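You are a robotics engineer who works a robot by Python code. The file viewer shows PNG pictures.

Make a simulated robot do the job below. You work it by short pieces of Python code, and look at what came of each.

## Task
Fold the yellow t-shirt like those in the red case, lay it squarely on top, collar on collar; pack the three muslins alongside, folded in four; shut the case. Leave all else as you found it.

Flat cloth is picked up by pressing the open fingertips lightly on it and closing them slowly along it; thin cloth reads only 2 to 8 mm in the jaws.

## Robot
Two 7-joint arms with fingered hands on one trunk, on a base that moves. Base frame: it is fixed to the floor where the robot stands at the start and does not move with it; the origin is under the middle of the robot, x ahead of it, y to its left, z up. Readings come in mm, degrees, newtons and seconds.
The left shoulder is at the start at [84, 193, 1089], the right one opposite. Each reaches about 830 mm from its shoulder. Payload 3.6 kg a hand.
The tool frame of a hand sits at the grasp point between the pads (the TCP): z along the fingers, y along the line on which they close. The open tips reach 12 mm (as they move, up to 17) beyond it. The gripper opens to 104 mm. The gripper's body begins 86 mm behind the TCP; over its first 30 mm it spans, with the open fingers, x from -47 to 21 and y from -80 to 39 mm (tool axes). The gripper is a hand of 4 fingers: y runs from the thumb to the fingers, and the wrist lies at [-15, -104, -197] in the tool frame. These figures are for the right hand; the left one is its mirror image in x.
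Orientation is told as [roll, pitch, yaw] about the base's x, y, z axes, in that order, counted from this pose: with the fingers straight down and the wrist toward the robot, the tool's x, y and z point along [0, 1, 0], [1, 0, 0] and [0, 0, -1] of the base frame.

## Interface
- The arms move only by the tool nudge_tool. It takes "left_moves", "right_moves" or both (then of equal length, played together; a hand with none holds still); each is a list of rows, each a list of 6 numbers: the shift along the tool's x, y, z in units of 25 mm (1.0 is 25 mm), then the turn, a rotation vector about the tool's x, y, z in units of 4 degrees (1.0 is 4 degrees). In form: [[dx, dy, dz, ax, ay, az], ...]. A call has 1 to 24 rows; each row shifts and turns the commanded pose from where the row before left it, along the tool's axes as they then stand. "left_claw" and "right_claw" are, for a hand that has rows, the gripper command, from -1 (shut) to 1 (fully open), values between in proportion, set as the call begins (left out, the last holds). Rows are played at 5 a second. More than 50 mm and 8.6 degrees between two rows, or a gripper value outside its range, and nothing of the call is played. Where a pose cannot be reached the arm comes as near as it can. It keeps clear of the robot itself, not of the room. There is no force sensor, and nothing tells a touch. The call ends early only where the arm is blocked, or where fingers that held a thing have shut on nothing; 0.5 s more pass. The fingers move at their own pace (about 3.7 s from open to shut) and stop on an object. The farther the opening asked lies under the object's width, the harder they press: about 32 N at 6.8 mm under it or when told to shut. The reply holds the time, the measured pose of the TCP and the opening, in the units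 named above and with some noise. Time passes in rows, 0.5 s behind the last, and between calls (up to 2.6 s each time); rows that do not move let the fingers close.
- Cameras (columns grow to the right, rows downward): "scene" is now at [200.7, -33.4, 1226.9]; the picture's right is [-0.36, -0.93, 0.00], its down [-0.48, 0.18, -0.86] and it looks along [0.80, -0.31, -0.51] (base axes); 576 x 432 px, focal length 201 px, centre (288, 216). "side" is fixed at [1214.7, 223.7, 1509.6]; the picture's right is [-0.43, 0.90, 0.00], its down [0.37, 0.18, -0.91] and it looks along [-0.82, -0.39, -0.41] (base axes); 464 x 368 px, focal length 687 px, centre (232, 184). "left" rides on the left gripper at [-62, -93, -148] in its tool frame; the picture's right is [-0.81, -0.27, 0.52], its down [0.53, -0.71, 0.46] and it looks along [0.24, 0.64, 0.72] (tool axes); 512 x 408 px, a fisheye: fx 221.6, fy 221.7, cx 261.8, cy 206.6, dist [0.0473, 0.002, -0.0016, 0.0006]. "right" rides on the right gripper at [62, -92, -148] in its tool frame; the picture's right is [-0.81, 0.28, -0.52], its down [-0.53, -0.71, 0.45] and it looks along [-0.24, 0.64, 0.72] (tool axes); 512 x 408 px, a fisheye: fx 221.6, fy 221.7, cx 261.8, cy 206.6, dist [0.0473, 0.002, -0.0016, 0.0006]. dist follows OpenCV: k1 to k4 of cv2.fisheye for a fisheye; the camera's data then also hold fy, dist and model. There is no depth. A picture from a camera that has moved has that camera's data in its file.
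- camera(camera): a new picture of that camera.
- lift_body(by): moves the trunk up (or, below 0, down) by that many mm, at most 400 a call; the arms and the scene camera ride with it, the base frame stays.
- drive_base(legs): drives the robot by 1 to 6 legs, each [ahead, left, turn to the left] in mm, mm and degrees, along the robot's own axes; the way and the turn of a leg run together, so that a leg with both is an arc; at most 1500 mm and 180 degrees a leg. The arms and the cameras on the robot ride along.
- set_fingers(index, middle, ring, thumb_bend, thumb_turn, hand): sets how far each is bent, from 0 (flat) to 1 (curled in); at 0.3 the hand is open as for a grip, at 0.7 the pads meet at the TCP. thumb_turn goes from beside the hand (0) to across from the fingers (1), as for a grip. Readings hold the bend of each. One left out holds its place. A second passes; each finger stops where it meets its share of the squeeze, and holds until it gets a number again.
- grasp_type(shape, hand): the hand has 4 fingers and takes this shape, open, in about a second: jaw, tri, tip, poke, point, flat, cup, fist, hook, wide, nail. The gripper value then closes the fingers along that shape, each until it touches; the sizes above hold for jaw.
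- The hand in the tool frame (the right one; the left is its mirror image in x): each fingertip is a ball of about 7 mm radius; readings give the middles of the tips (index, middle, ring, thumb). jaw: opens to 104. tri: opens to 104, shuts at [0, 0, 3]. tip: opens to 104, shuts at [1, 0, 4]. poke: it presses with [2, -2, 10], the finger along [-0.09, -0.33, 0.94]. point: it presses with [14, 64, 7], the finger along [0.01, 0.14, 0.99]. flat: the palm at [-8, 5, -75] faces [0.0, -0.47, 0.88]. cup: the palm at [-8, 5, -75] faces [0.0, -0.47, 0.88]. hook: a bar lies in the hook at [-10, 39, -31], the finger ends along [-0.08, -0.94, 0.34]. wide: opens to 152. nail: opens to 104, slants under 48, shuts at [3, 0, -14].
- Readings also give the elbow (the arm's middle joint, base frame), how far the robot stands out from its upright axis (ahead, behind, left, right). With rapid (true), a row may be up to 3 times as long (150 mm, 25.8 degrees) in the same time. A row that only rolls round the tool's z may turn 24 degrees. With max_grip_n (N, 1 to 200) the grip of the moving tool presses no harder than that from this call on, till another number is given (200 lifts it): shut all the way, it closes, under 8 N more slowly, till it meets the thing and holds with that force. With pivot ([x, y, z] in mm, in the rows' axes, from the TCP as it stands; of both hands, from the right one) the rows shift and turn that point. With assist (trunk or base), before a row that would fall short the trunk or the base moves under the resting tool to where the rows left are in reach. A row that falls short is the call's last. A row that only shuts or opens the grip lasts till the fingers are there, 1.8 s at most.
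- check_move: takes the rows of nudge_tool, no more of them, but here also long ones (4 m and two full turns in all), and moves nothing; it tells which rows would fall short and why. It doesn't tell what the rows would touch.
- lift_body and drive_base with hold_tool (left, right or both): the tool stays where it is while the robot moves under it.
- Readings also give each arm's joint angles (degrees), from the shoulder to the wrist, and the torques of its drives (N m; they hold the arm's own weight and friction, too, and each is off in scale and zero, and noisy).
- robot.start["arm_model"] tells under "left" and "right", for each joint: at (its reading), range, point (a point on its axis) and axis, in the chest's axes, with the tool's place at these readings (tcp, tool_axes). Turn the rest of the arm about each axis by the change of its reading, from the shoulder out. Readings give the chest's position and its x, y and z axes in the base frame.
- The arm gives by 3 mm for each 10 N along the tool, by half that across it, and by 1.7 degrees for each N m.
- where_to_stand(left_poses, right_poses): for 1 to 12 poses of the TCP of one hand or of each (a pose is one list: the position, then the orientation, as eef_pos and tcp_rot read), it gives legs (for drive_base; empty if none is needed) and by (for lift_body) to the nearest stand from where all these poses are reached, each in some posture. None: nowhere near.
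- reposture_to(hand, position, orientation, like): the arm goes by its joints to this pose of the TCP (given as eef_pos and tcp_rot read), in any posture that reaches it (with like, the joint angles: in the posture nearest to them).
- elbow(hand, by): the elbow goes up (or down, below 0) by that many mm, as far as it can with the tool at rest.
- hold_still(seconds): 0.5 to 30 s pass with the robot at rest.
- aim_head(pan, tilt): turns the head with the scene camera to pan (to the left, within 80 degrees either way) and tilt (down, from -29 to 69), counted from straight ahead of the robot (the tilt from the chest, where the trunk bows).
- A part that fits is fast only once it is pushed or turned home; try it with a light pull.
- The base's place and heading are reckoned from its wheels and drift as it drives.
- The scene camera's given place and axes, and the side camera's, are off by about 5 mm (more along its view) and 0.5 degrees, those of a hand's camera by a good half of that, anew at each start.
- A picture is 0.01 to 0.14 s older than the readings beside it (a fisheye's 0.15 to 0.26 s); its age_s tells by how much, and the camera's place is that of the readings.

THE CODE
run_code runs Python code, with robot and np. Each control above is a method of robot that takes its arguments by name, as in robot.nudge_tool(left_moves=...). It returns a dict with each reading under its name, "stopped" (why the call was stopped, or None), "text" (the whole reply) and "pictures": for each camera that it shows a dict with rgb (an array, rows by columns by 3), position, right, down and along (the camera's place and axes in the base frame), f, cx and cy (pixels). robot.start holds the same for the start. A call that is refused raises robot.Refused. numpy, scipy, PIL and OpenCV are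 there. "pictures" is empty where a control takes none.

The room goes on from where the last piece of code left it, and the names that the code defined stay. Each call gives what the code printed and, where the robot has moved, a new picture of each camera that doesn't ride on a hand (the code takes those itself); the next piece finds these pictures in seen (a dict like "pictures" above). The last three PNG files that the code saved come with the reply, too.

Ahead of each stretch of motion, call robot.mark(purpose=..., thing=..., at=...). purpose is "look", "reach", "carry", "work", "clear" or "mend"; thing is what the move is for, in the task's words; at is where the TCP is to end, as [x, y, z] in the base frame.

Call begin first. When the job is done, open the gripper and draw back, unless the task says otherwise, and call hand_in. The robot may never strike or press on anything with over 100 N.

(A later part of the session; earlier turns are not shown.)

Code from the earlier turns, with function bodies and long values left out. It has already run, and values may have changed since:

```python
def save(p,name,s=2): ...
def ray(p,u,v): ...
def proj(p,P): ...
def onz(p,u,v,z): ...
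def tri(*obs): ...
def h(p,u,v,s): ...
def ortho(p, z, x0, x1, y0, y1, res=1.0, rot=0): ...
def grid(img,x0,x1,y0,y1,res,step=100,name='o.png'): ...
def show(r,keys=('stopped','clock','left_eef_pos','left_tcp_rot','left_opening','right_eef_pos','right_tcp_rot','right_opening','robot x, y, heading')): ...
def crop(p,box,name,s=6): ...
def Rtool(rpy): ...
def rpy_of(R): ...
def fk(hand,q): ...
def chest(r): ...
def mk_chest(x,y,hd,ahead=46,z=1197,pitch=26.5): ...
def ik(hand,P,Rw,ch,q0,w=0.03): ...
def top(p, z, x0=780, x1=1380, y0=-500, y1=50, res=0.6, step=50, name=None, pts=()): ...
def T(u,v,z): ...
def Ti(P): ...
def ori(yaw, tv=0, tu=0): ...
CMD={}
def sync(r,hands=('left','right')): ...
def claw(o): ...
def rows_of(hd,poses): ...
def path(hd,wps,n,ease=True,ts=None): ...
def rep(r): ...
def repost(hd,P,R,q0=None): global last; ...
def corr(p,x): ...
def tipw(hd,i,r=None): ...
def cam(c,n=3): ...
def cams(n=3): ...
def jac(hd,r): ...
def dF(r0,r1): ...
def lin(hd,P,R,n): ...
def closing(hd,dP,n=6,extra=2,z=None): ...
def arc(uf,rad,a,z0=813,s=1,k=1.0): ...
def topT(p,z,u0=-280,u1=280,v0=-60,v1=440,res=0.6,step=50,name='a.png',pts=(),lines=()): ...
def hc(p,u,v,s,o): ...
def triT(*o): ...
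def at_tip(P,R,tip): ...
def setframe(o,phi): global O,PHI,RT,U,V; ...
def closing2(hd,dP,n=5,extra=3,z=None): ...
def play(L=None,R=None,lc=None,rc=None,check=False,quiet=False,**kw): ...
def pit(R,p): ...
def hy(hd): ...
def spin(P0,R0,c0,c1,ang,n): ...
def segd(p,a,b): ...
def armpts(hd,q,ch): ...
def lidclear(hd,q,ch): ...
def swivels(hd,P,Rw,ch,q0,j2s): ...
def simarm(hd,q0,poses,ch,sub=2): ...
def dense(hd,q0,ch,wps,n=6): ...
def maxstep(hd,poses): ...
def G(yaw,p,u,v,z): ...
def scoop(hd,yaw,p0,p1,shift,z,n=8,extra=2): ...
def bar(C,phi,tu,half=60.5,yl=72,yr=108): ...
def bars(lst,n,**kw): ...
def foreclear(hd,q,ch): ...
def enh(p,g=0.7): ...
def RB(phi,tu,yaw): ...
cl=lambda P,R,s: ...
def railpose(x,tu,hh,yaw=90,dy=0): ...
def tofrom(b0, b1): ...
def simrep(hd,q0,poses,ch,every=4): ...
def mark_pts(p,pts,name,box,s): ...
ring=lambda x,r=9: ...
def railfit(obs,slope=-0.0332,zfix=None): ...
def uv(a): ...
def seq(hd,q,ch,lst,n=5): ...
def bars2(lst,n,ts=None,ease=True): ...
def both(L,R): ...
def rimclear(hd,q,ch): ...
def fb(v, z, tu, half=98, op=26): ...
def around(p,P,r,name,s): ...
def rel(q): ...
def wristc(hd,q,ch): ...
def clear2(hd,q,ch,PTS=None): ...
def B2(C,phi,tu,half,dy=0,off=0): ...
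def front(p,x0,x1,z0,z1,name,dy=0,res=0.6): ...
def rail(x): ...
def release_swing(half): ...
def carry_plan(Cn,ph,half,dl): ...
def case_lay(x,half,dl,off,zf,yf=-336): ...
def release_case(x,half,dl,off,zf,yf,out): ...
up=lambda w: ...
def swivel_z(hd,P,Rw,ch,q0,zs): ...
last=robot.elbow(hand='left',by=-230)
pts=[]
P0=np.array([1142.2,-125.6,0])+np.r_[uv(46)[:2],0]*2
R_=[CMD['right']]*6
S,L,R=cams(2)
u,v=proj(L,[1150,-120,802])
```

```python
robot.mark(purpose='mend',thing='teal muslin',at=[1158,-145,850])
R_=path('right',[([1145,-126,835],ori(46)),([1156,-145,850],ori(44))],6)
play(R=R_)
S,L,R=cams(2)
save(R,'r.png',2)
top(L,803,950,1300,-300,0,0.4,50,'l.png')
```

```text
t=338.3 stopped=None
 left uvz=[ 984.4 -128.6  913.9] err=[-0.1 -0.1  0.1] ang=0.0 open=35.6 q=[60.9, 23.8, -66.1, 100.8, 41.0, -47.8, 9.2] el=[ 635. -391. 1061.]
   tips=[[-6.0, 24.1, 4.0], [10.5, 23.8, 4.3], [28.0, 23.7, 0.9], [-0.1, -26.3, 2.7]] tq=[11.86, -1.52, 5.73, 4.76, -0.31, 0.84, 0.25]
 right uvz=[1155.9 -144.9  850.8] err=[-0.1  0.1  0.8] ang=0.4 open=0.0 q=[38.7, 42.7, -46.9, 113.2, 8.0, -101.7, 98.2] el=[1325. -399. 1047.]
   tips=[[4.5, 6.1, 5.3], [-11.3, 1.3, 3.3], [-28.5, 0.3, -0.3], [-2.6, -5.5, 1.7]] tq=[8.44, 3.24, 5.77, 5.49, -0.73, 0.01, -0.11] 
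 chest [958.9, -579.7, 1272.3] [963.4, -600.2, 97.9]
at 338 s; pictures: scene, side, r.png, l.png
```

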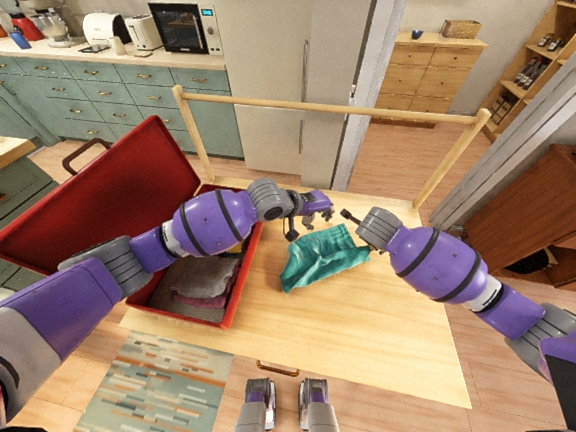

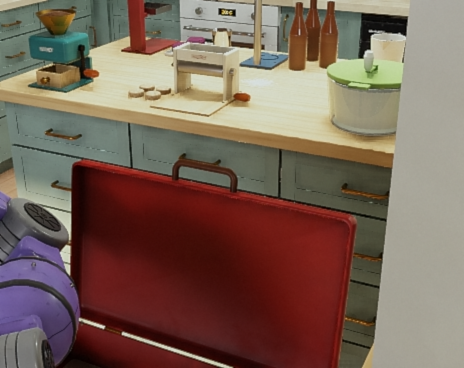

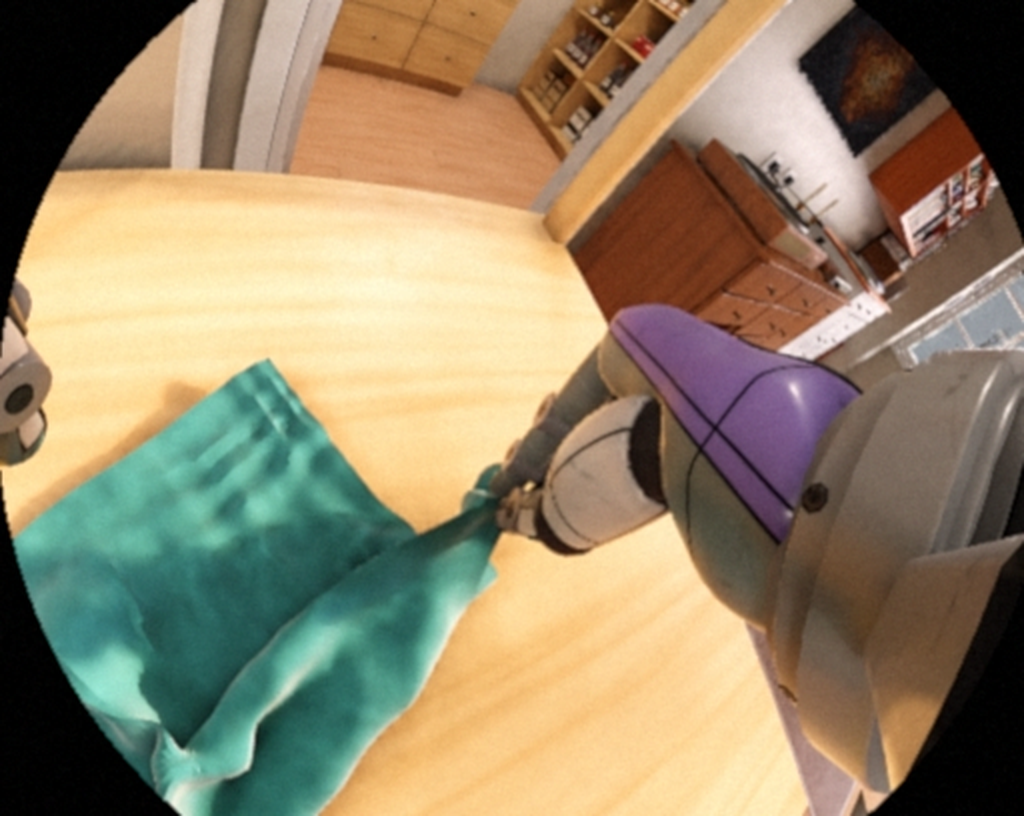

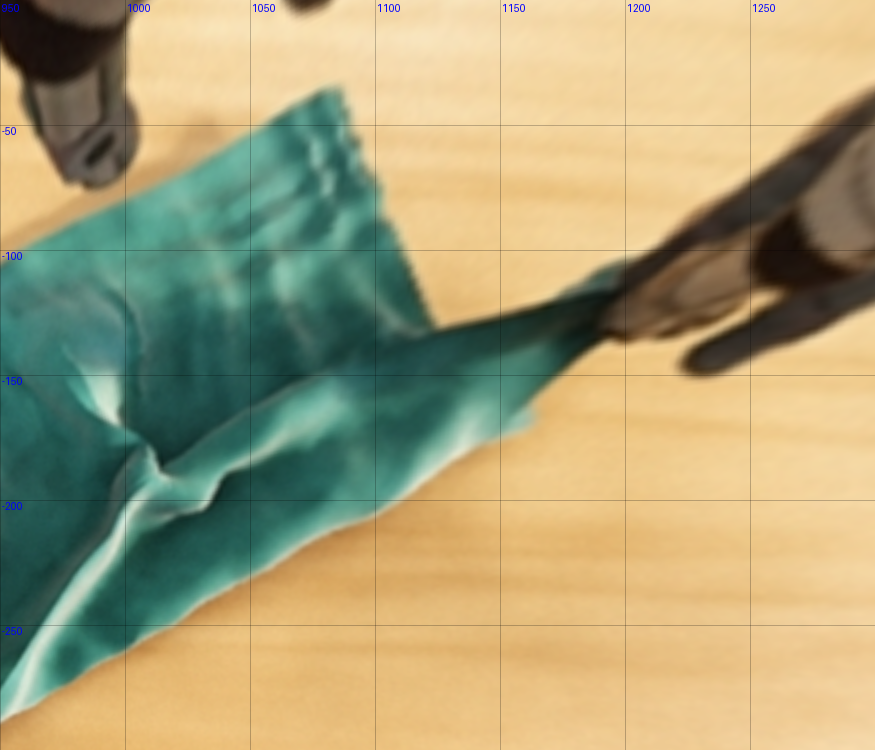

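```python
am=robot.start['arm_model']
for hd in('left','right'):
    print(hd,[j['range'] for j in am[hd]['joints']] if 'joints' in am[hd] else am[hd])
print(tri(h(R,268,360,2),(L,*proj(L,[1085,-35,803]))))
top(S,803,850,1250,-350,0,0.5,50,'s.png')
```

```text
left {'at': [158.22, 15.29, -74.07, 87.25, 87.28, -105.29, 71.38], 'range': [[-66.0, 170.0], [-23.0, 147.0], [-147.0, 147.0], [2.0, 144.0], [-164.0, 164.0], [-115.0, 115.0], [-172.0, 172.0]], 'point': [[20.0, 124.6, 0.0], [20.0, 192.6, 0.0], [53.5, 217.3, 83.8], [127.0, 247.8, 289.3], [124.4, 172.6, 349.9], [96.3, -6.4, 424.3], [148.0, -6.4, 405.7]], 'axis': [[0.0, -1.0, 0.0], [-0.9286, 0.0, 0.371], [-0.3579, -0.2636, -0.8958], [0.9198, -0.2648, -0.2896], [0.1435, 0.9139, -0.3798], [-0.3211, -0.32, -0.8913], [-0.9408, 0.0, 0.3389]], 'slides': [False, False, False, False, False, False, False], 'tcp': [291.7, -21.4, 316.4], 'tool_axes': [[-0.0002, 1.0, -0.0007], [0.8369, 0.0006, 0.5474], [0.5474, -0.0005, -0.8369]]}
right {'at': [84.08, 103.83, -4.37, 129.77, -73.36, 88.8, -142.74], 'range': [[-66.0, 170.0], [-23.0, 147.0], [-147.0, 147.0], [2.0, 144.0], [-164.0, 164.0], [-115.0, 115.0], [-172.0, 172.0]], 'point': [[20.0, -124.6, 0.0], [20.0, -192.6, 0.0], [-2.3, -283.5, 2.3], [-49.1, -496.1, 36.4], [-24.6, -462.2, 123.6], [31.8, -343.3, 268.6], [83.5, -343.3, 250.0]], 'axis': [[0.0, -1.0, 0.0], [-0.1031, 0.0, -0.9947], [-0.2378, -0.971, 0.0246], [-0.9552, 0.2384, 0.1756], [0.2877, 0.6072, 0.7407], [-0.2064, 0.7945, -0.5711], [0.941, 0.0013, -0.3384]], 'slides': [False, False, False, False, False, False, False], 'tcp': [227.2, -328.1, 160.8], 'tool_axes': [[-0.0019, 1.0, -0.0017], [0.8366, 0.0025, 0.5479], [0.5479, -0.0003, -0.8366]]}
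(array([1078.9,  -42.7,  811.9]), [0.7, 0.5])
at 338 s; pictures: s.png
```

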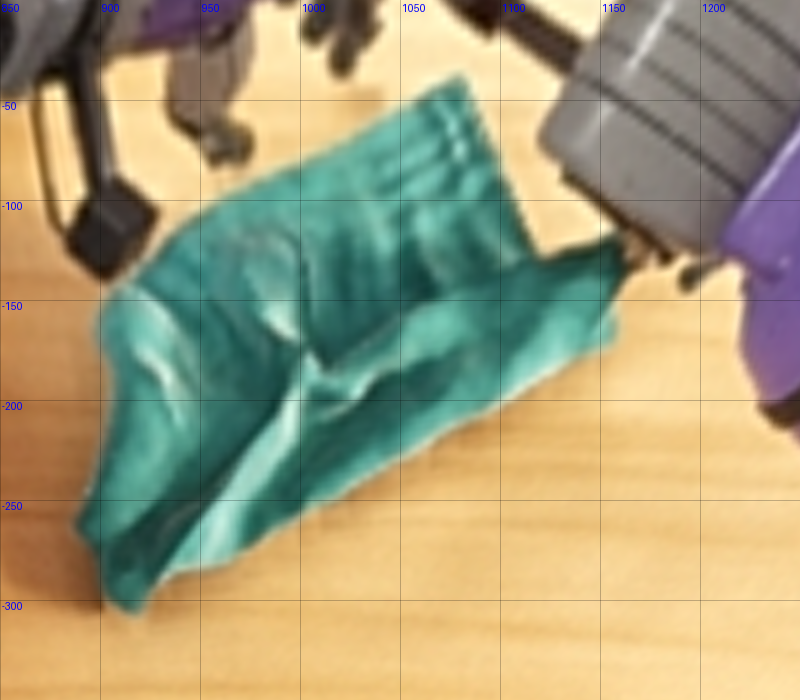

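```python
ch=chest(last)
def simall(hd,q0,wps,ch,n=5):
    poses=dense(hd,q0,ch,wps,n); sm=simarm(hd,q0,poses,ch)
    for i in range(len(wps)):
        seg=sm[i*n:(i+1)*n]; q=seg[-1][0]
        print('  ',hd[0],i,'err %.1f'%max(e for _,e in seg),q.round(),'el',armpts(hd,q,ch)[1].round(),'lid',min(clear2(hd,q_,ch)[1] for q_,_ in seg) if hd=='left' else '')
    return sm[-1][0]
def barY(C,phi,tu,half,yl,yr): return bar(C,phi,tu,half=half,yl=yl,yr=yr)
def foldplan(E,al,yl,yr,half=103,tu0=35):
    e=uv(al+90)[:2]; E=np.array(E,float)
    pl=[(0,1105,tu0),(-60,1030,tu0-3),(-140,950,tu0-8),(-90,915,20),(-20,822,10)]
    return [barY(np.r_[E+e*s,z],al,tu,half,yl,yr) for s,z,tu in pl]
for E,al,yl,yr in[((1090,-150),-55,100,130),((1050,-110),-20,95,130),((1020,-90),10,90,115),((960,-80),40,90,100)]:
    print(E,al)
    W=foldplan(E,al,yl,yr)
    simall('left',last['left_joint angles'],[([1064,-68,811],ori(40))]+[w[0] for w in W],ch)
    simall('right',last['right_joint angles'],[([1170,-240,835],ori(70))]+[w[1] for w in W],ch)
```

```text
(1090, -150) -55
   l 0 err 0.1 [ 68.  -6. -72.  49.  52. -43.  -7.] el [ 792. -337. 1081.] lid 155
   l 1 err 0.1 [ 71.  18. -55. 102.  45. -44.  18.] el [ 656. -347. 1099.] lid 166
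   l 2 err 0.0 [ 62.  28. -57. 108.  45. -39.  15.] el [ 610. -396. 1073.] lid 111
   l 3 err 0.0 [ 53.  41. -60. 112.  47. -31.   9.] el [ 560. -455. 1071.] lid 80
   l 4 err 0.0 [ 57.  29. -63. 101.  44. -39.  10.] el [ 611. -413. 1057.] lid 83
   l 5 err 0.0 [ 62.   9. -70.  70.  44. -37.   3.] el [ 709. -367. 1051.] lid 122
   r 0 err 0.0 [ 24.  62. -53. 131.   2. -82.  95.] el [1404. -460. 1103.] lid 
   r 1 err 61.5 [ 154.    2. -147.  140.   73.  -88.  142.] el [1108. -305. 1477.] lid 
   r 2 err 58.9 [ 135.  -13. -144.  140.   75.  -97.  166.] el [1023. -271. 1385.] lid 
   r 3 err 31.9 [ 111.   -8. -136.  138.   66. -115.  170.] el [1041. -239. 1267.] lid 
   r 4 err 5.6 [ 108.    7. -145.  141.   45. -112.  167.] el [1122. -222. 1248.] lid 
   r 5 err 0.1 [  96.   37. -146.  128.   11.  -93.  144.] el [1283. -261. 1194.] lid 
(1050, -110) -20
   l 0 err 0.1 [ 68.  -6. -72.  49.  52. -43.  -7.] el [ 792. -337. 1081.] lid 155
   l 1 err 0.1 [ 62.  19. -53. 120.   5. -71.  47.] el [ 655. -375. 1065.] lid 153
   l 2 err 0.0 [ 50.  27. -57. 128.  -3. -68.  51.] el [ 624. -436. 1032.] lid 119
   l 3 err 0.0 [ 36.  36. -60. 133. -13. -63.  55.] el [ 589. -514. 1018.] lid 117
   l 4 err 0.0 [ 43.  29. -61. 119.  -3. -63.  51.] el [ 620. -468. 1016.] lid 124
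   l 5 err 0.0 [ 51.  16. -64.  88.   6. -54.  47.] el [ 681. -417. 1018.] lid 128
   r 0 err 0.0 [ 24.  62. -53. 131.   2. -82.  95.] el [1404. -460. 1103.] lid 
   r 1 err 56.9 [ 109.   78. -100.  138.   21.  -62.   60.] el [1430. -399. 1264.] lid 
   r 2 err 84.1 [ 74.  72. -92. 138. -10. -67.  74.] el [1417. -391. 1197.] lid 
   r 3 err 85.8 [ 43.  59. -94. 138. -42. -85.  80.] el [1387. -420. 1101.] lid 
   r 4 err 60.3 [ 53.  71. -88. 144. -16. -73.  78.] el [1418. -416. 1163.] lid 
   r 5 err 0.0 [ 57.  66. -87. 118.  -3. -48.  78.] el [1404. -397. 1150.] lid 
(1020, -90) 10
   l 0 err 0.1 [ 68.  -6. -72.  49.  52. -43.  -7.] el [ 792. -337. 1081.] lid 155
   l 1 err 0.1 [  62.   11.  -61.  124.  -20. -101.   56.] el [ 700. -367. 1054.] lid 180
   l 2 err 0.0 [  52.   14.  -70.  128.  -29. -102.   63.] el [ 692. -413. 1017.] lid 176
   l 3 err 0.0 [  41.   16.  -81.  128.  -39. -104.   70.] el [ 689. -470.  987.] lid 175
   l 4 err 0.0 [ 43.  17. -73. 119. -25. -95.  71.] el [ 683. -455.  995.] lid 171
   l 5 err 0.0 [ 47.  14. -67.  94. -11. -77.  72.] el [ 695. -432. 1004.] lid 170
   r 0 err 0.0 [ 24.  62. -53. 131.   2. -82.  95.] el [1404. -460. 1103.] lid 
   r 1 err 0.1 [ 55.  79. -44. 132.  26. -37.  44.] el [1437. -426. 1215.] lid 
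   r 2 err 0.0 [ 37.  86. -46. 137.  -2. -34.  67.] el [1448. -456. 1232.] lid 
   r 3 err 0.0 [ 23.  89. -55. 140. -33. -38.  89.] el [1453. -470. 1241.] lid 
   r 4 err 0.0 [ 34.  78. -55. 128.  -2. -32.  63.] el [1438. -450. 1186.] lid 
   r 5 err 0.0 [ 52.  60. -69. 100.  26. -26.  37.] el [1386. -388. 1126.] lid 
(960, -80) 40
   l 0 err 0.1 [ 68.  -6. -72.  49.  52. -43.  -7.] el [ 792. -337. 1081.] lid 155
   l 1 err 0.0 [  46.   -9.  -52.  116.  -60. -112.   45.] el [ 814. -415. 1010.] lid 202
   l 2 err 0.0 [  36.   -9.  -61.  113.  -65. -113.   55.] el [ 821. -467.  983.] lid 295
   l 3 err 0.0 [  25.  -10.  -69.  106.  -67. -113.   69.] el [ 838. -523.  968.] lid 306
   l 4 err 0.0 [  27.   -7.  -59.  105.  -55. -107.   70.] el [ 816. -515.  966.] lid 307
   l 5 err 0.0 [ 29.  -3. -47.  92. -39. -91.  74.] el [ 789. -500.  967.] lid 278
   r 0 err 0.0 [ 24.  62. -53. 131.   2. -82.  95.] el [1404. -460. 1103.] lid 
   r 1 err 0.0 [ 86.  65. -75. 109.  67. -18.   8.] el [1394. -347. 1218.] lid 
   r 2 err 0.0 [ 76.  73. -77. 113.  60. -10.  10.] el [1419. -388. 1210.] lid 
   r 3 err 0.0 [ 60.  80. -76. 115.  52.  -1.  12.] el [1438. -431. 1213.] lid 
   r 4 err 0.0 [ 74.  68. -87. 106.  59. -10.   8.] el [1406. -375. 1189.] lid 
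   r 5 err 0.0 [  82.   46. -102.   79.   82.  -11.   -8.] el [1318. -294. 1159.] lid
at 338 s; pictures: none, as the robot has not moved
```

```python
R_=path('right',[([1166,-195,852],ori(58)),([1168,-238,838],ori(72))],8)+[None]*3
R_=R_[:8]+[R_[7]]*3
L_=[CMD['left']]*1+path('left',[([1025,-92,885],ori(38,0,0)),([1060,-68,842],ori(38))],10)
both(L_,R_)
robot.mark(purpose='mend',thing='teal muslin',at=[1060,-68,842])
play(L_,R_,lc=30)
S,L,R=cams(2)
save(R,'r.png',2); save(L,'l.png',2)
top(S,803,850,1250,-350,0,0.5,50,'s.png')
```

```text
steps [15.5  3. ] [14.8  4.3] cam 115.0
left maxerr 0.0 fore 130 lid 130 q [ 70.  -3. -72.  56.  53. -47.  -7.] el [ 776. -331. 1088.] j4min 56
right maxerr 0.0 fore 587 lid 587 q [ 24.  63. -53. 132.   2. -81.  94.] el [1405. -459. 1106.] j4min 116
t=341.1 stopped=None
 left uvz=[1060.   -68.4  841.7] err=[ 0.  -0.4 -0.3] ang=0.2 open=28.7 q=[71.1, -3.1, -73.4, 55.8, 53.7, -46.7, -5.7] el=[ 774. -329. 1090.]
   tips=[[-6.3, 22.4, 4.0], [10.5, 21.8, 3.9], [27.9, 22.7, 1.1], [0.4, -22.7, 3.3]] tq=[14.16, -4.52, 4.66, 3.96, -0.2, 0.8, 0.24]
 right uvz=[1168.1 -237.6  838.8] err=[0.1 0.4 0.8] ang=0.2 open=0.0 q=[24.3, 62.6, -52.5, 131.6, 2.7, -80.9, 93.4] el=[1405. -458. 1105.]
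   tips=[[4.5, 6.1, 5.3], [-11.3, 1.3, 3.3], [-28.5, 0.3, -0.3], [-2.6, -5.5, 1.7]] tq=[5.13, 5.04, 4.91, 5.28, -0.8, 0.15, -0.07] 
 chest [958.8, -579.5, 1272.0] [963.4, -600.2, 97.9]
at 341 s; pictures: scene, side, r.png, l.png, s.png
```

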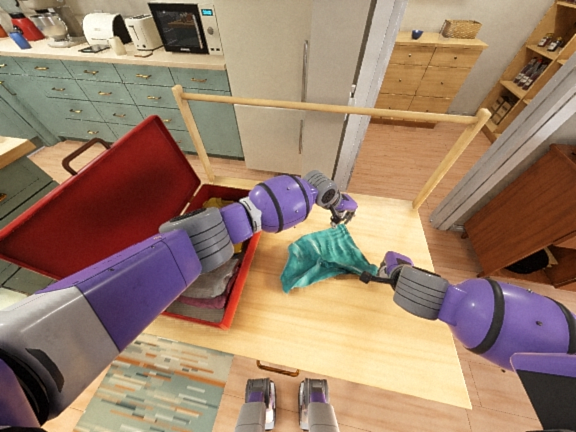

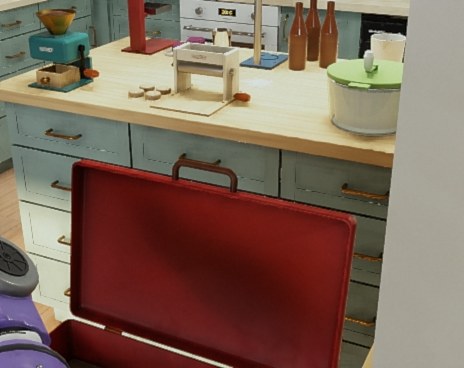

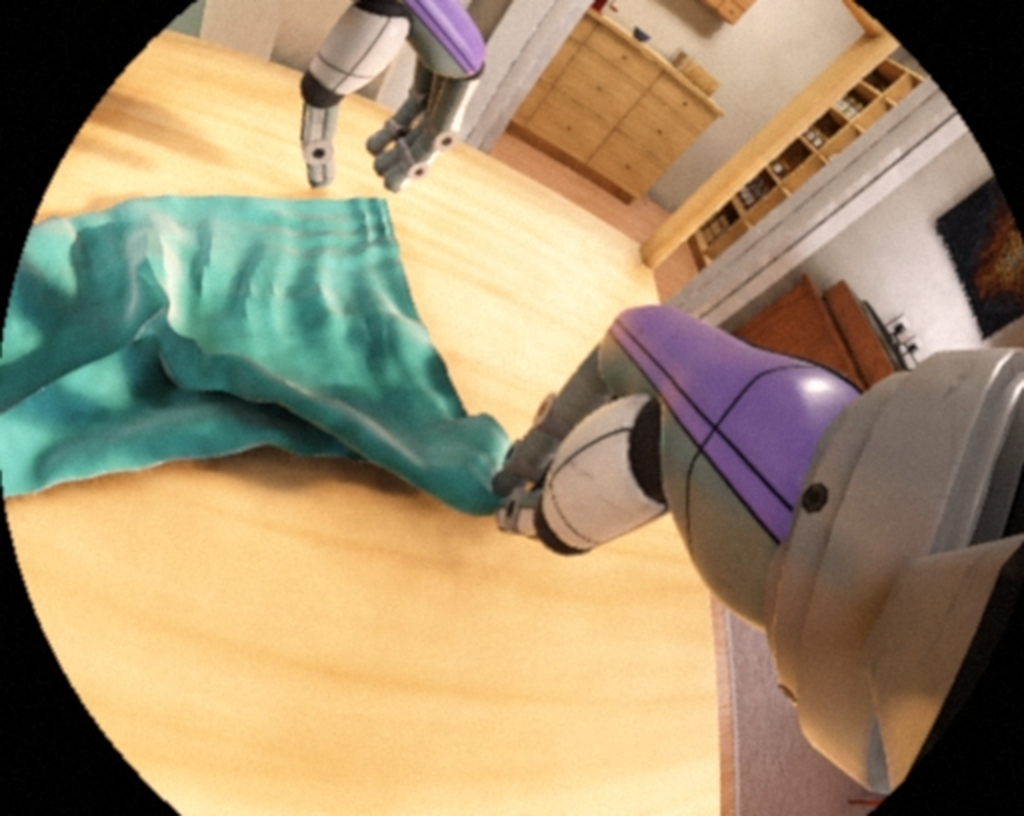

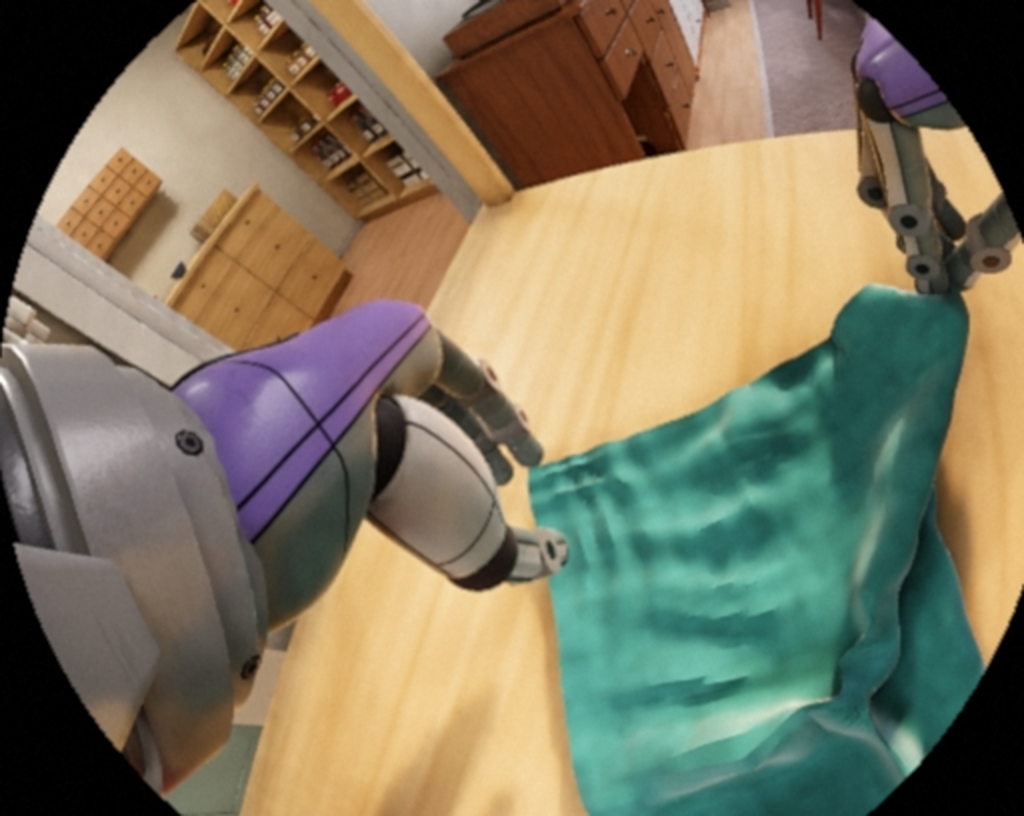

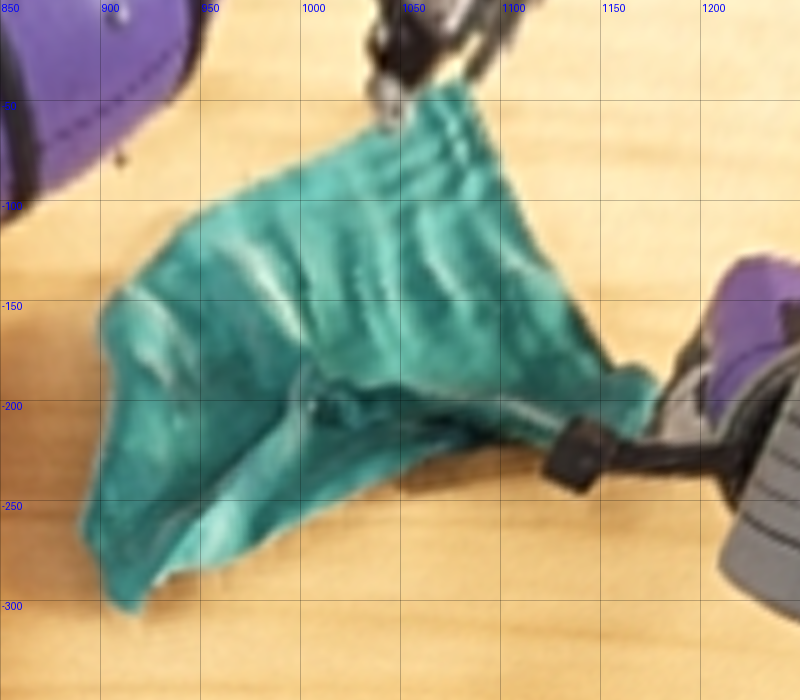

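```python
print(tri(h(R,386,199,2),h(L,528,468,2)))
pts=[]
for i in range(4):
    p=tipw('left',i); p[2]=802; pts.append(p)
print(np.round(pts))
top(L,804,990,1230,-260,-10,0.3,20,'l.png',pts=pts)
top(R,804,990,1230,-260,-10,0.3,20,'r.png',pts=pts)
crop(R,(200,180,300,280),'s.png',8)
```

```text
(array([1078.9,  -47.4,  816.6]), [0.2, 0.3])
[[1082.  -60.  802.]
 [1071.  -47.  802.]
 [1061.  -32.  802.]
 [1042.  -82.  802.]]
at 341 s; pictures: l.png, r.png, s.png
```

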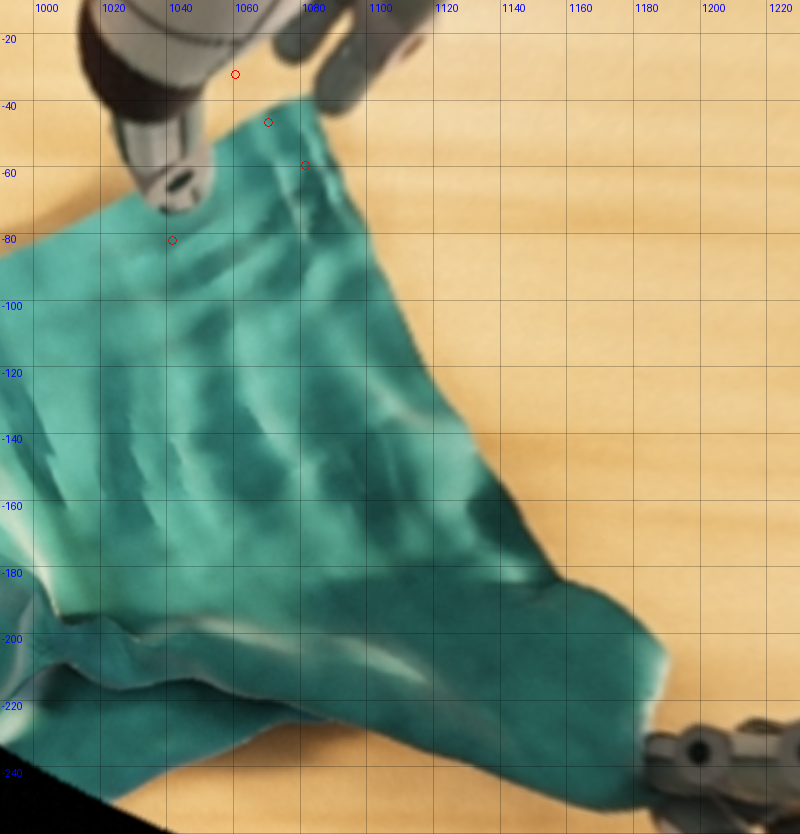

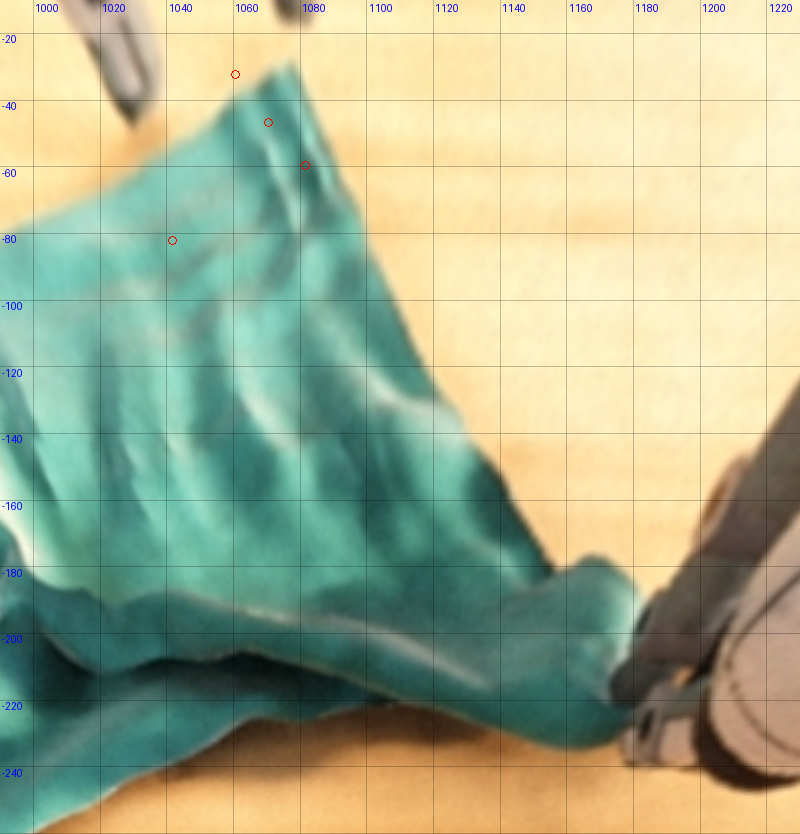

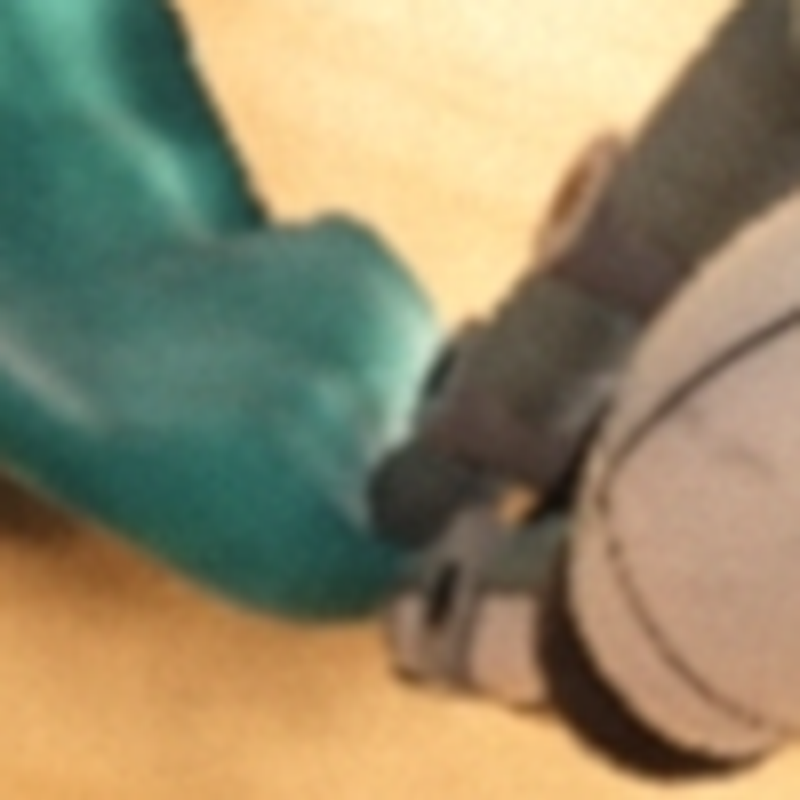

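```python
robot.mark(purpose='mend',thing='teal muslin',at=[1061,-69,810])
L_=path('left',[([1061,-68,810],ori(38))],5)
play(L=L_,quiet=True)
print(last['left_eef_pos'],last['left_fingertips'])
play(L=[CMD['left']]*7,lc=0)
S,L,R=cams(2)
crop(L,(210,190,330,310),'l.png',7)
around(R,[1061,-68,810],50,'r.png',8)
```

```text
[1061.3, -67.5, 812.3] [[-5.6, 21.0, 3.8], [10.5, 21.8, 3.9], [27.9, 22.7, 1.1], [0.4, -22.7, 3.3]]
t=345.5 stopped=None
 left uvz=[1061.   -67.6  812.9] err=[0.  0.4 2.9] ang=0.2 open=0.0 q=[73.9, -5.0, -83.7, 48.5, 62.7, -38.3, -6.6] el=[ 784. -323. 1099.]
   tips=[[-5.4, 4.6, 4.0], [10.3, 2.7, 5.1], [27.7, -0.2, 0.9], [0.9, -8.6, 5.2]] tq=[12.55, -3.7, 3.4, 2.48, -0.25, 0.5, 0.21]
 right uvz=[1167.9 -238.5  838.8] err=[-0.1 -0.5  0.8] ang=0.2 open=0.0 q=[24.2, 62.6, -52.5, 131.7, 2.6, -81.0, 93.4] el=[1405. -458. 1105.]
   tips=[[4.5, 6.1, 5.3], [-11.3, 1.3, 3.3], [-28.5, 0.3, -0.3], [-3.5, -4.1, 2.1]] tq=[4.88, 5.24, 4.89, 5.33, -0.83, 0.13, -0.08] 
 chest [958.7, -579.9, 1271.8] [963.4, -600.2, 97.9]
at 346 s; pictures: scene, side, l.png, r.png
```

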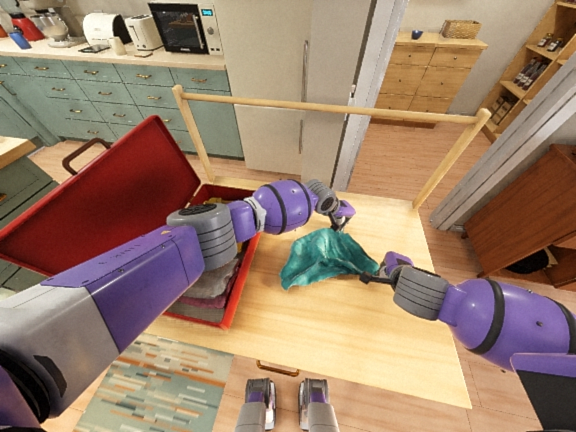

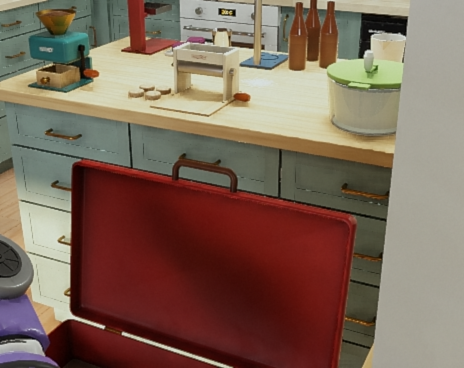

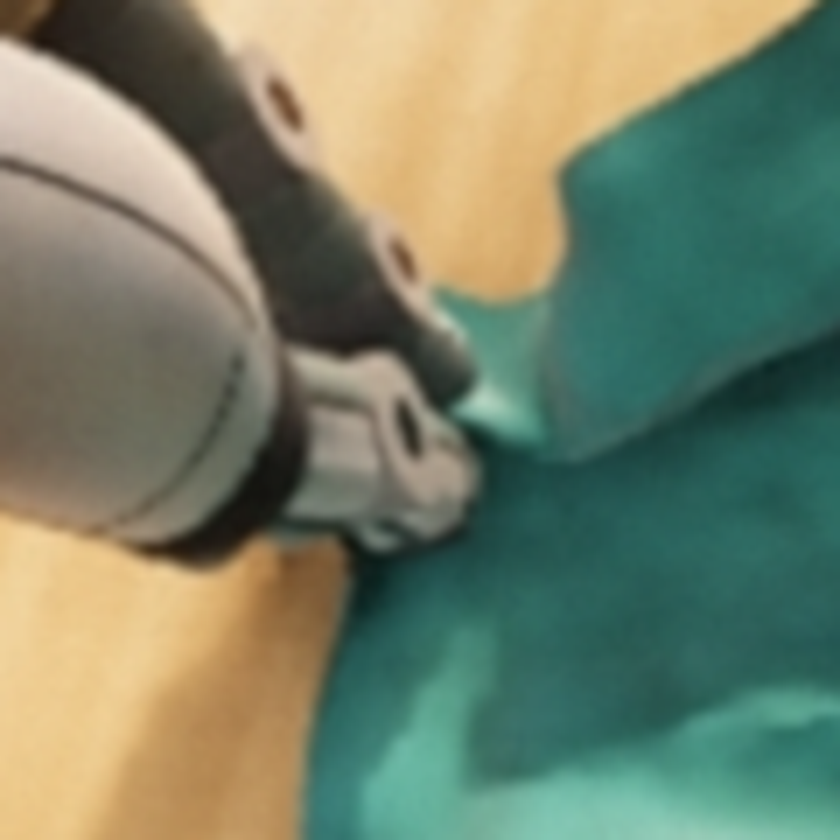

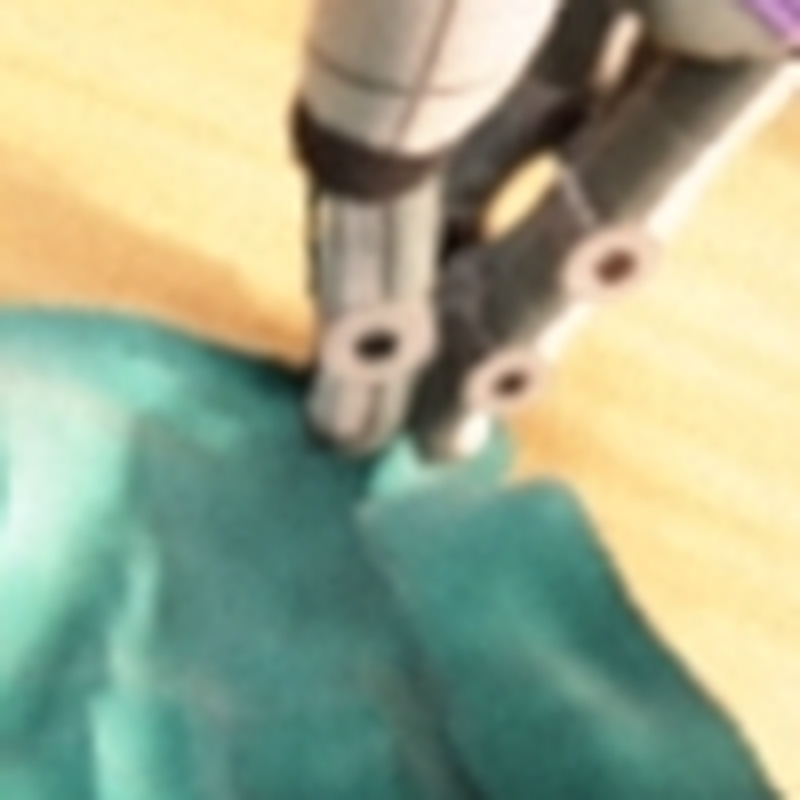

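```python
Wm=[barY([1113,-153,862],-57,0,101,96,130),barY([1095,-148,915],-47,6,101,95,128)]
L_=path('left',[w[0] for w in Wm],9); R_=path('right',[w[1] for w in Wm],9)
both(L_,R_)
robot.mark(purpose='mend',thing='teal muslin',at=[1095,-148,915])
play(L_,R_)
S,L,R=cams(2)
save(R,'r.png',2); save(L,'l.png',2); crop(S,(230,160,430,330),'s.png',5)
```

```text
steps [15.   2.7] [10.9  2. ] cam 143.0
left maxerr 0.1 fore 201 lid 201 q [ 78.  11. -80.  82.  45. -49.  24.] el [ 694. -321. 1119.] j4min 50
right maxerr 0.2 fore 632 lid 629 q [ 31.  68. -50. 142.   7. -86.  84.] el [1417. -444. 1134.] j4min 133
t=347.9 stopped=None
 left uvz=[1025.7  -74.1  915.5] err=[-0.4  0.   0.5] ang=0.3 open=0.0 q=[77.8, 11.3, -79.8, 81.8, 45.5, -49.0, 23.7] el=[ 694. -321. 1118.]
   tips=[[-5.4, 4.6, 4.0], [10.3, 2.7, 5.1], [27.7, -0.2, 0.9], [0.2, -7.4, 5.2]] tq=[14.08, -2.16, 6.38, 3.21, -0.34, 0.84, 0.21]
 right uvz=[1164.2 -221.1  915.6] err=[0.3 0.8 0.6] ang=0.2 open=0.0 q=[31.3, 68.0, -50.7, 141.9, 7.6, -85.6, 84.1] el=[1418. -443. 1137.]
   tips=[[4.5, 6.1, 5.3], [-11.3, 1.3, 3.3], [-28.5, 0.3, -0.3], [-3.5, -4.1, 2.1]] tq=[5.02, 5.56, 5.24, 4.5, -0.99, 0.19, -0.03] 
 chest [959.0, -579.6, 1272.2] [963.4, -600.2, 97.9]
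at 348 s; pictures: scene, side, r.png, l.png, s.png
```

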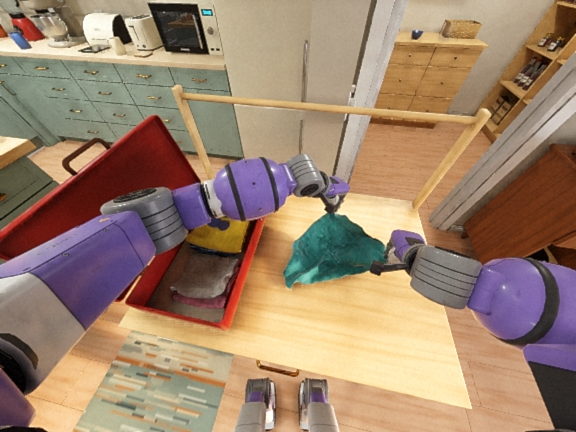

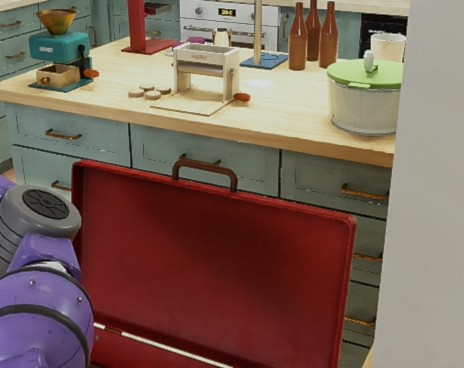

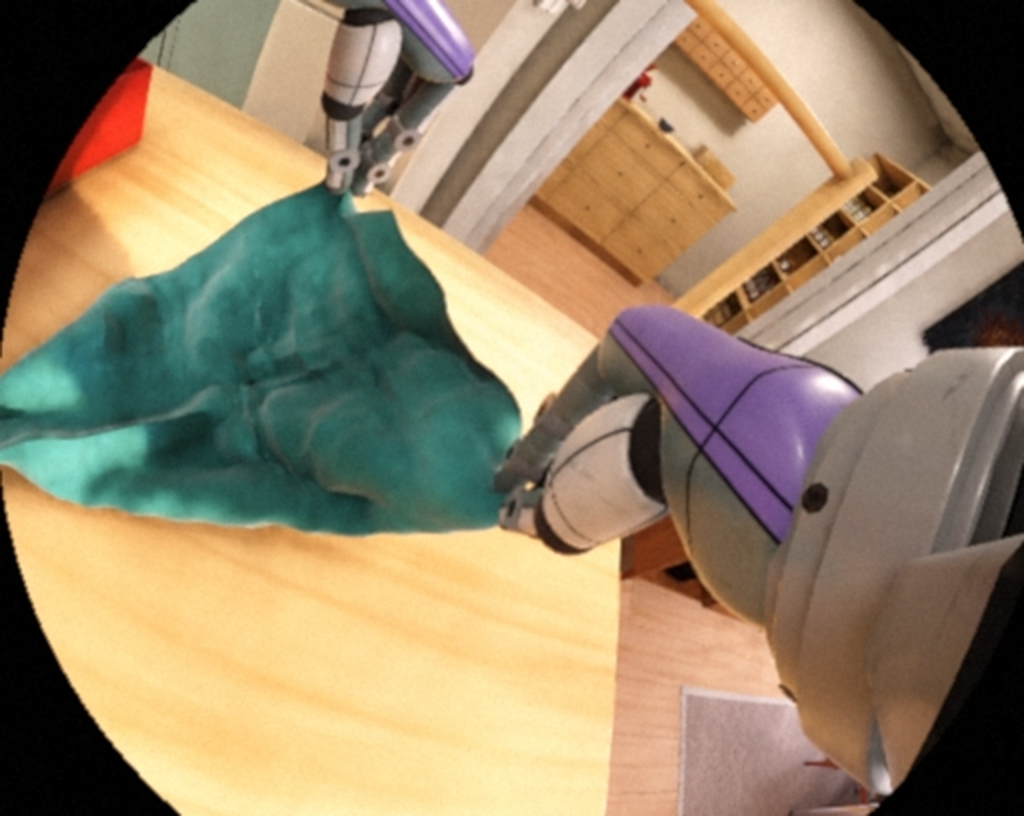

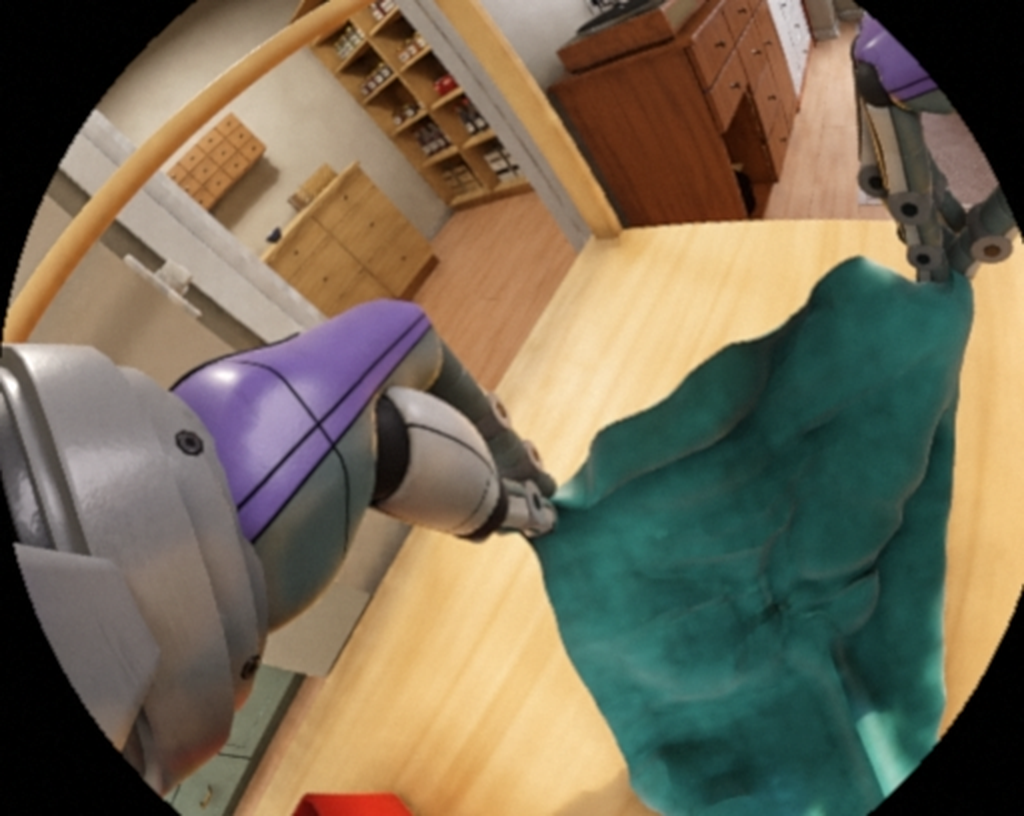

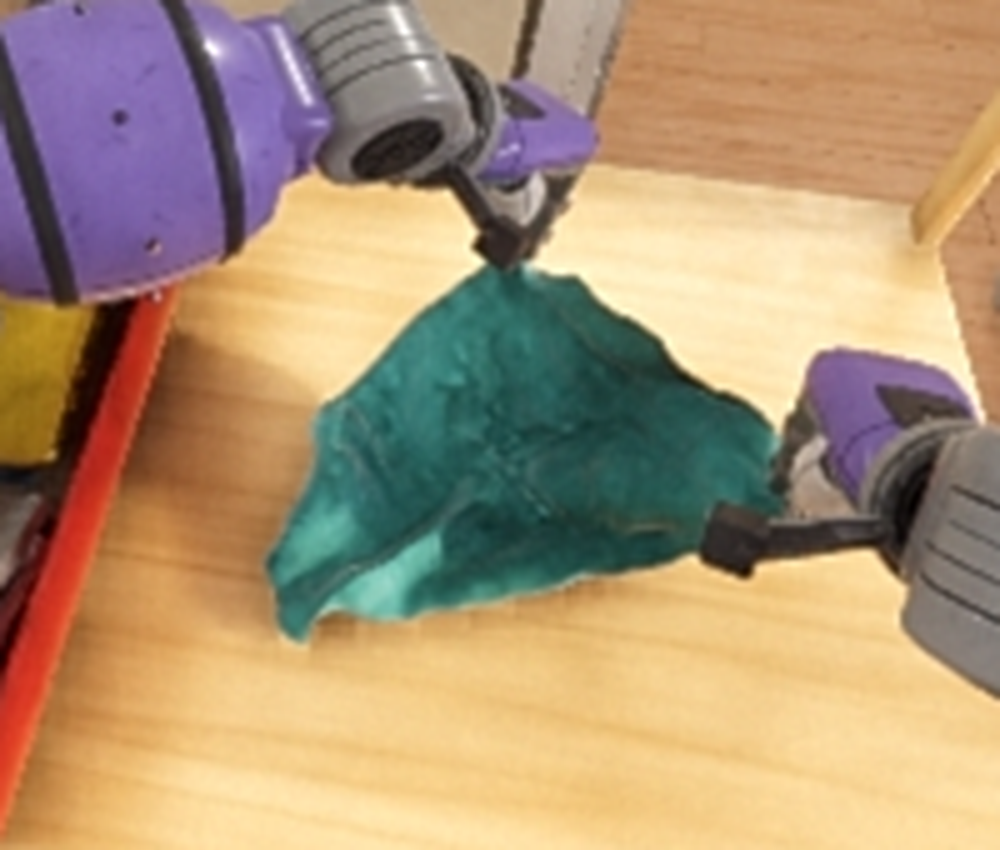

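```python
Wm=[barY([1055,-118,975],-18,16,102,93,122),barY([1005,-96,1055],14,28,103,88,115),barY([962,-82,1122],40,38,104,82,108)]
L_=path('left',[w[0] for w in Wm],22,ts=[.33,.68,1]); R_=path('right',[w[1] for w in Wm],22,ts=[.33,.68,1])
both(L_,R_)
print([round(np.linalg.norm(a[0]-b[0])) for a,b in zip(L_,R_)])
play(L_,R_,check=True)
```

```text
steps [17.5  4.9] [20.8  4.6] cam 130.0
left maxerr 0.0 fore 152 lid 152 q [  51.   -5.  -56.  120.  -55. -114.   40.] el [ 789. -396. 1020.] j4min 84
right maxerr 0.1 fore 646 lid 520 q [ 75.  64. -59. 107.  89. -23. -23.] el [1393. -353. 1195.] j4min 107
[202, 202, 202, 202, 202, 202, 203, 204, 205, 205, 205, 205, 205, 206, 206, 207, 207, 208, 208, 208, 208, 208]
every row is in reach
left fingertips at the last pose, as now bent (base frame): [[883.0, -141.0, 1121.0], [870.0, -150.0, 1121.0], [860.0, -164.0, 1124.0], [883.0, -151.0, 1114.0]]
right fingertips at the last pose, as now bent (base frame): [[1033.0, -14.0, 1121.0], [1045.0, -4.0, 1124.0], [1058.0, 8.0, 1128.0], [1045.0, -13.0, 1119.0]]
at 348 s; pictures: scene, side
```

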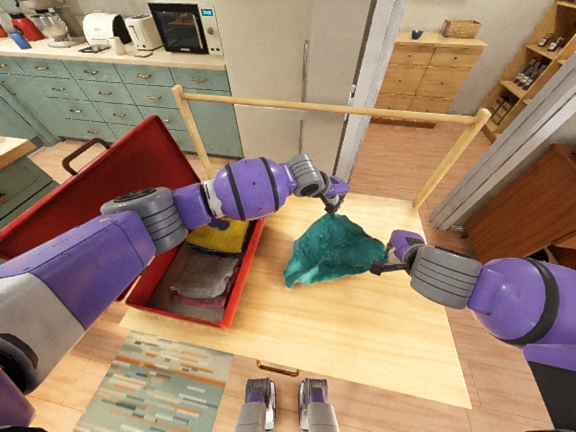

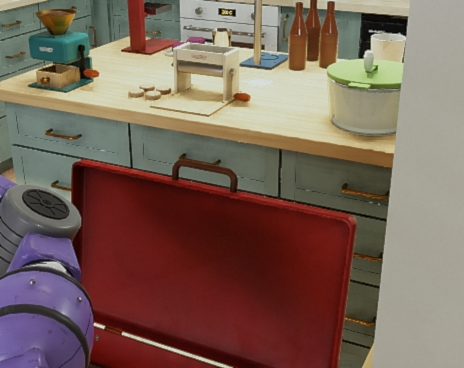

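```python
robot.mark(purpose='mend',thing='teal muslin',at=[962,-82,1122])
play(L_,R_)
S,L,R=cams(2)
save(R,'r.png',2); save(L,'l.png',2); crop(S,(200,100,400,300),'s.png',5)
```

```text
t=353.0 stopped=None
 left uvz=[ 882.2 -149.4 1122.2] err=[-0.1 -0.6  0.2] ang=0.3 open=0.0 q=[52.1, -4.2, -56.9, 120.1, -54.3, -115.3, 40.3] el=[ 786. -393. 1021.]
   tips=[[-5.4, 4.6, 4.0], [10.4, 2.3, 3.3], [27.0, -0.8, 0.5], [-1.0, -7.2, 4.2]] tq=[9.22, -5.05, 2.47, 4.07, -0.79, 0.86, 0.32]
 right uvz=[1041.3  -14.7 1123.1] err=[-0.4  0.5  1.1] ang=0.2 open=0.0 q=[75.1, 63.7, -58.1, 106.9, 88.8, -22.6, -22.8] el=[1393. -353. 1194.]
   tips=[[7.2, 4.2, 4.4], [-11.4, 2.7, 4.0], [-28.3, 4.1, -0.5], [-0.7, -3.6, 1.6]] tq=[11.06, 2.98, 9.02, 1.6, 0.24, 1.04, -0.07] 
 chest [958.8, -579.5, 1272.0] [963.4, -600.2, 97.9]
at 353 s; pictures: scene, side, r.png, l.png, s.png
```

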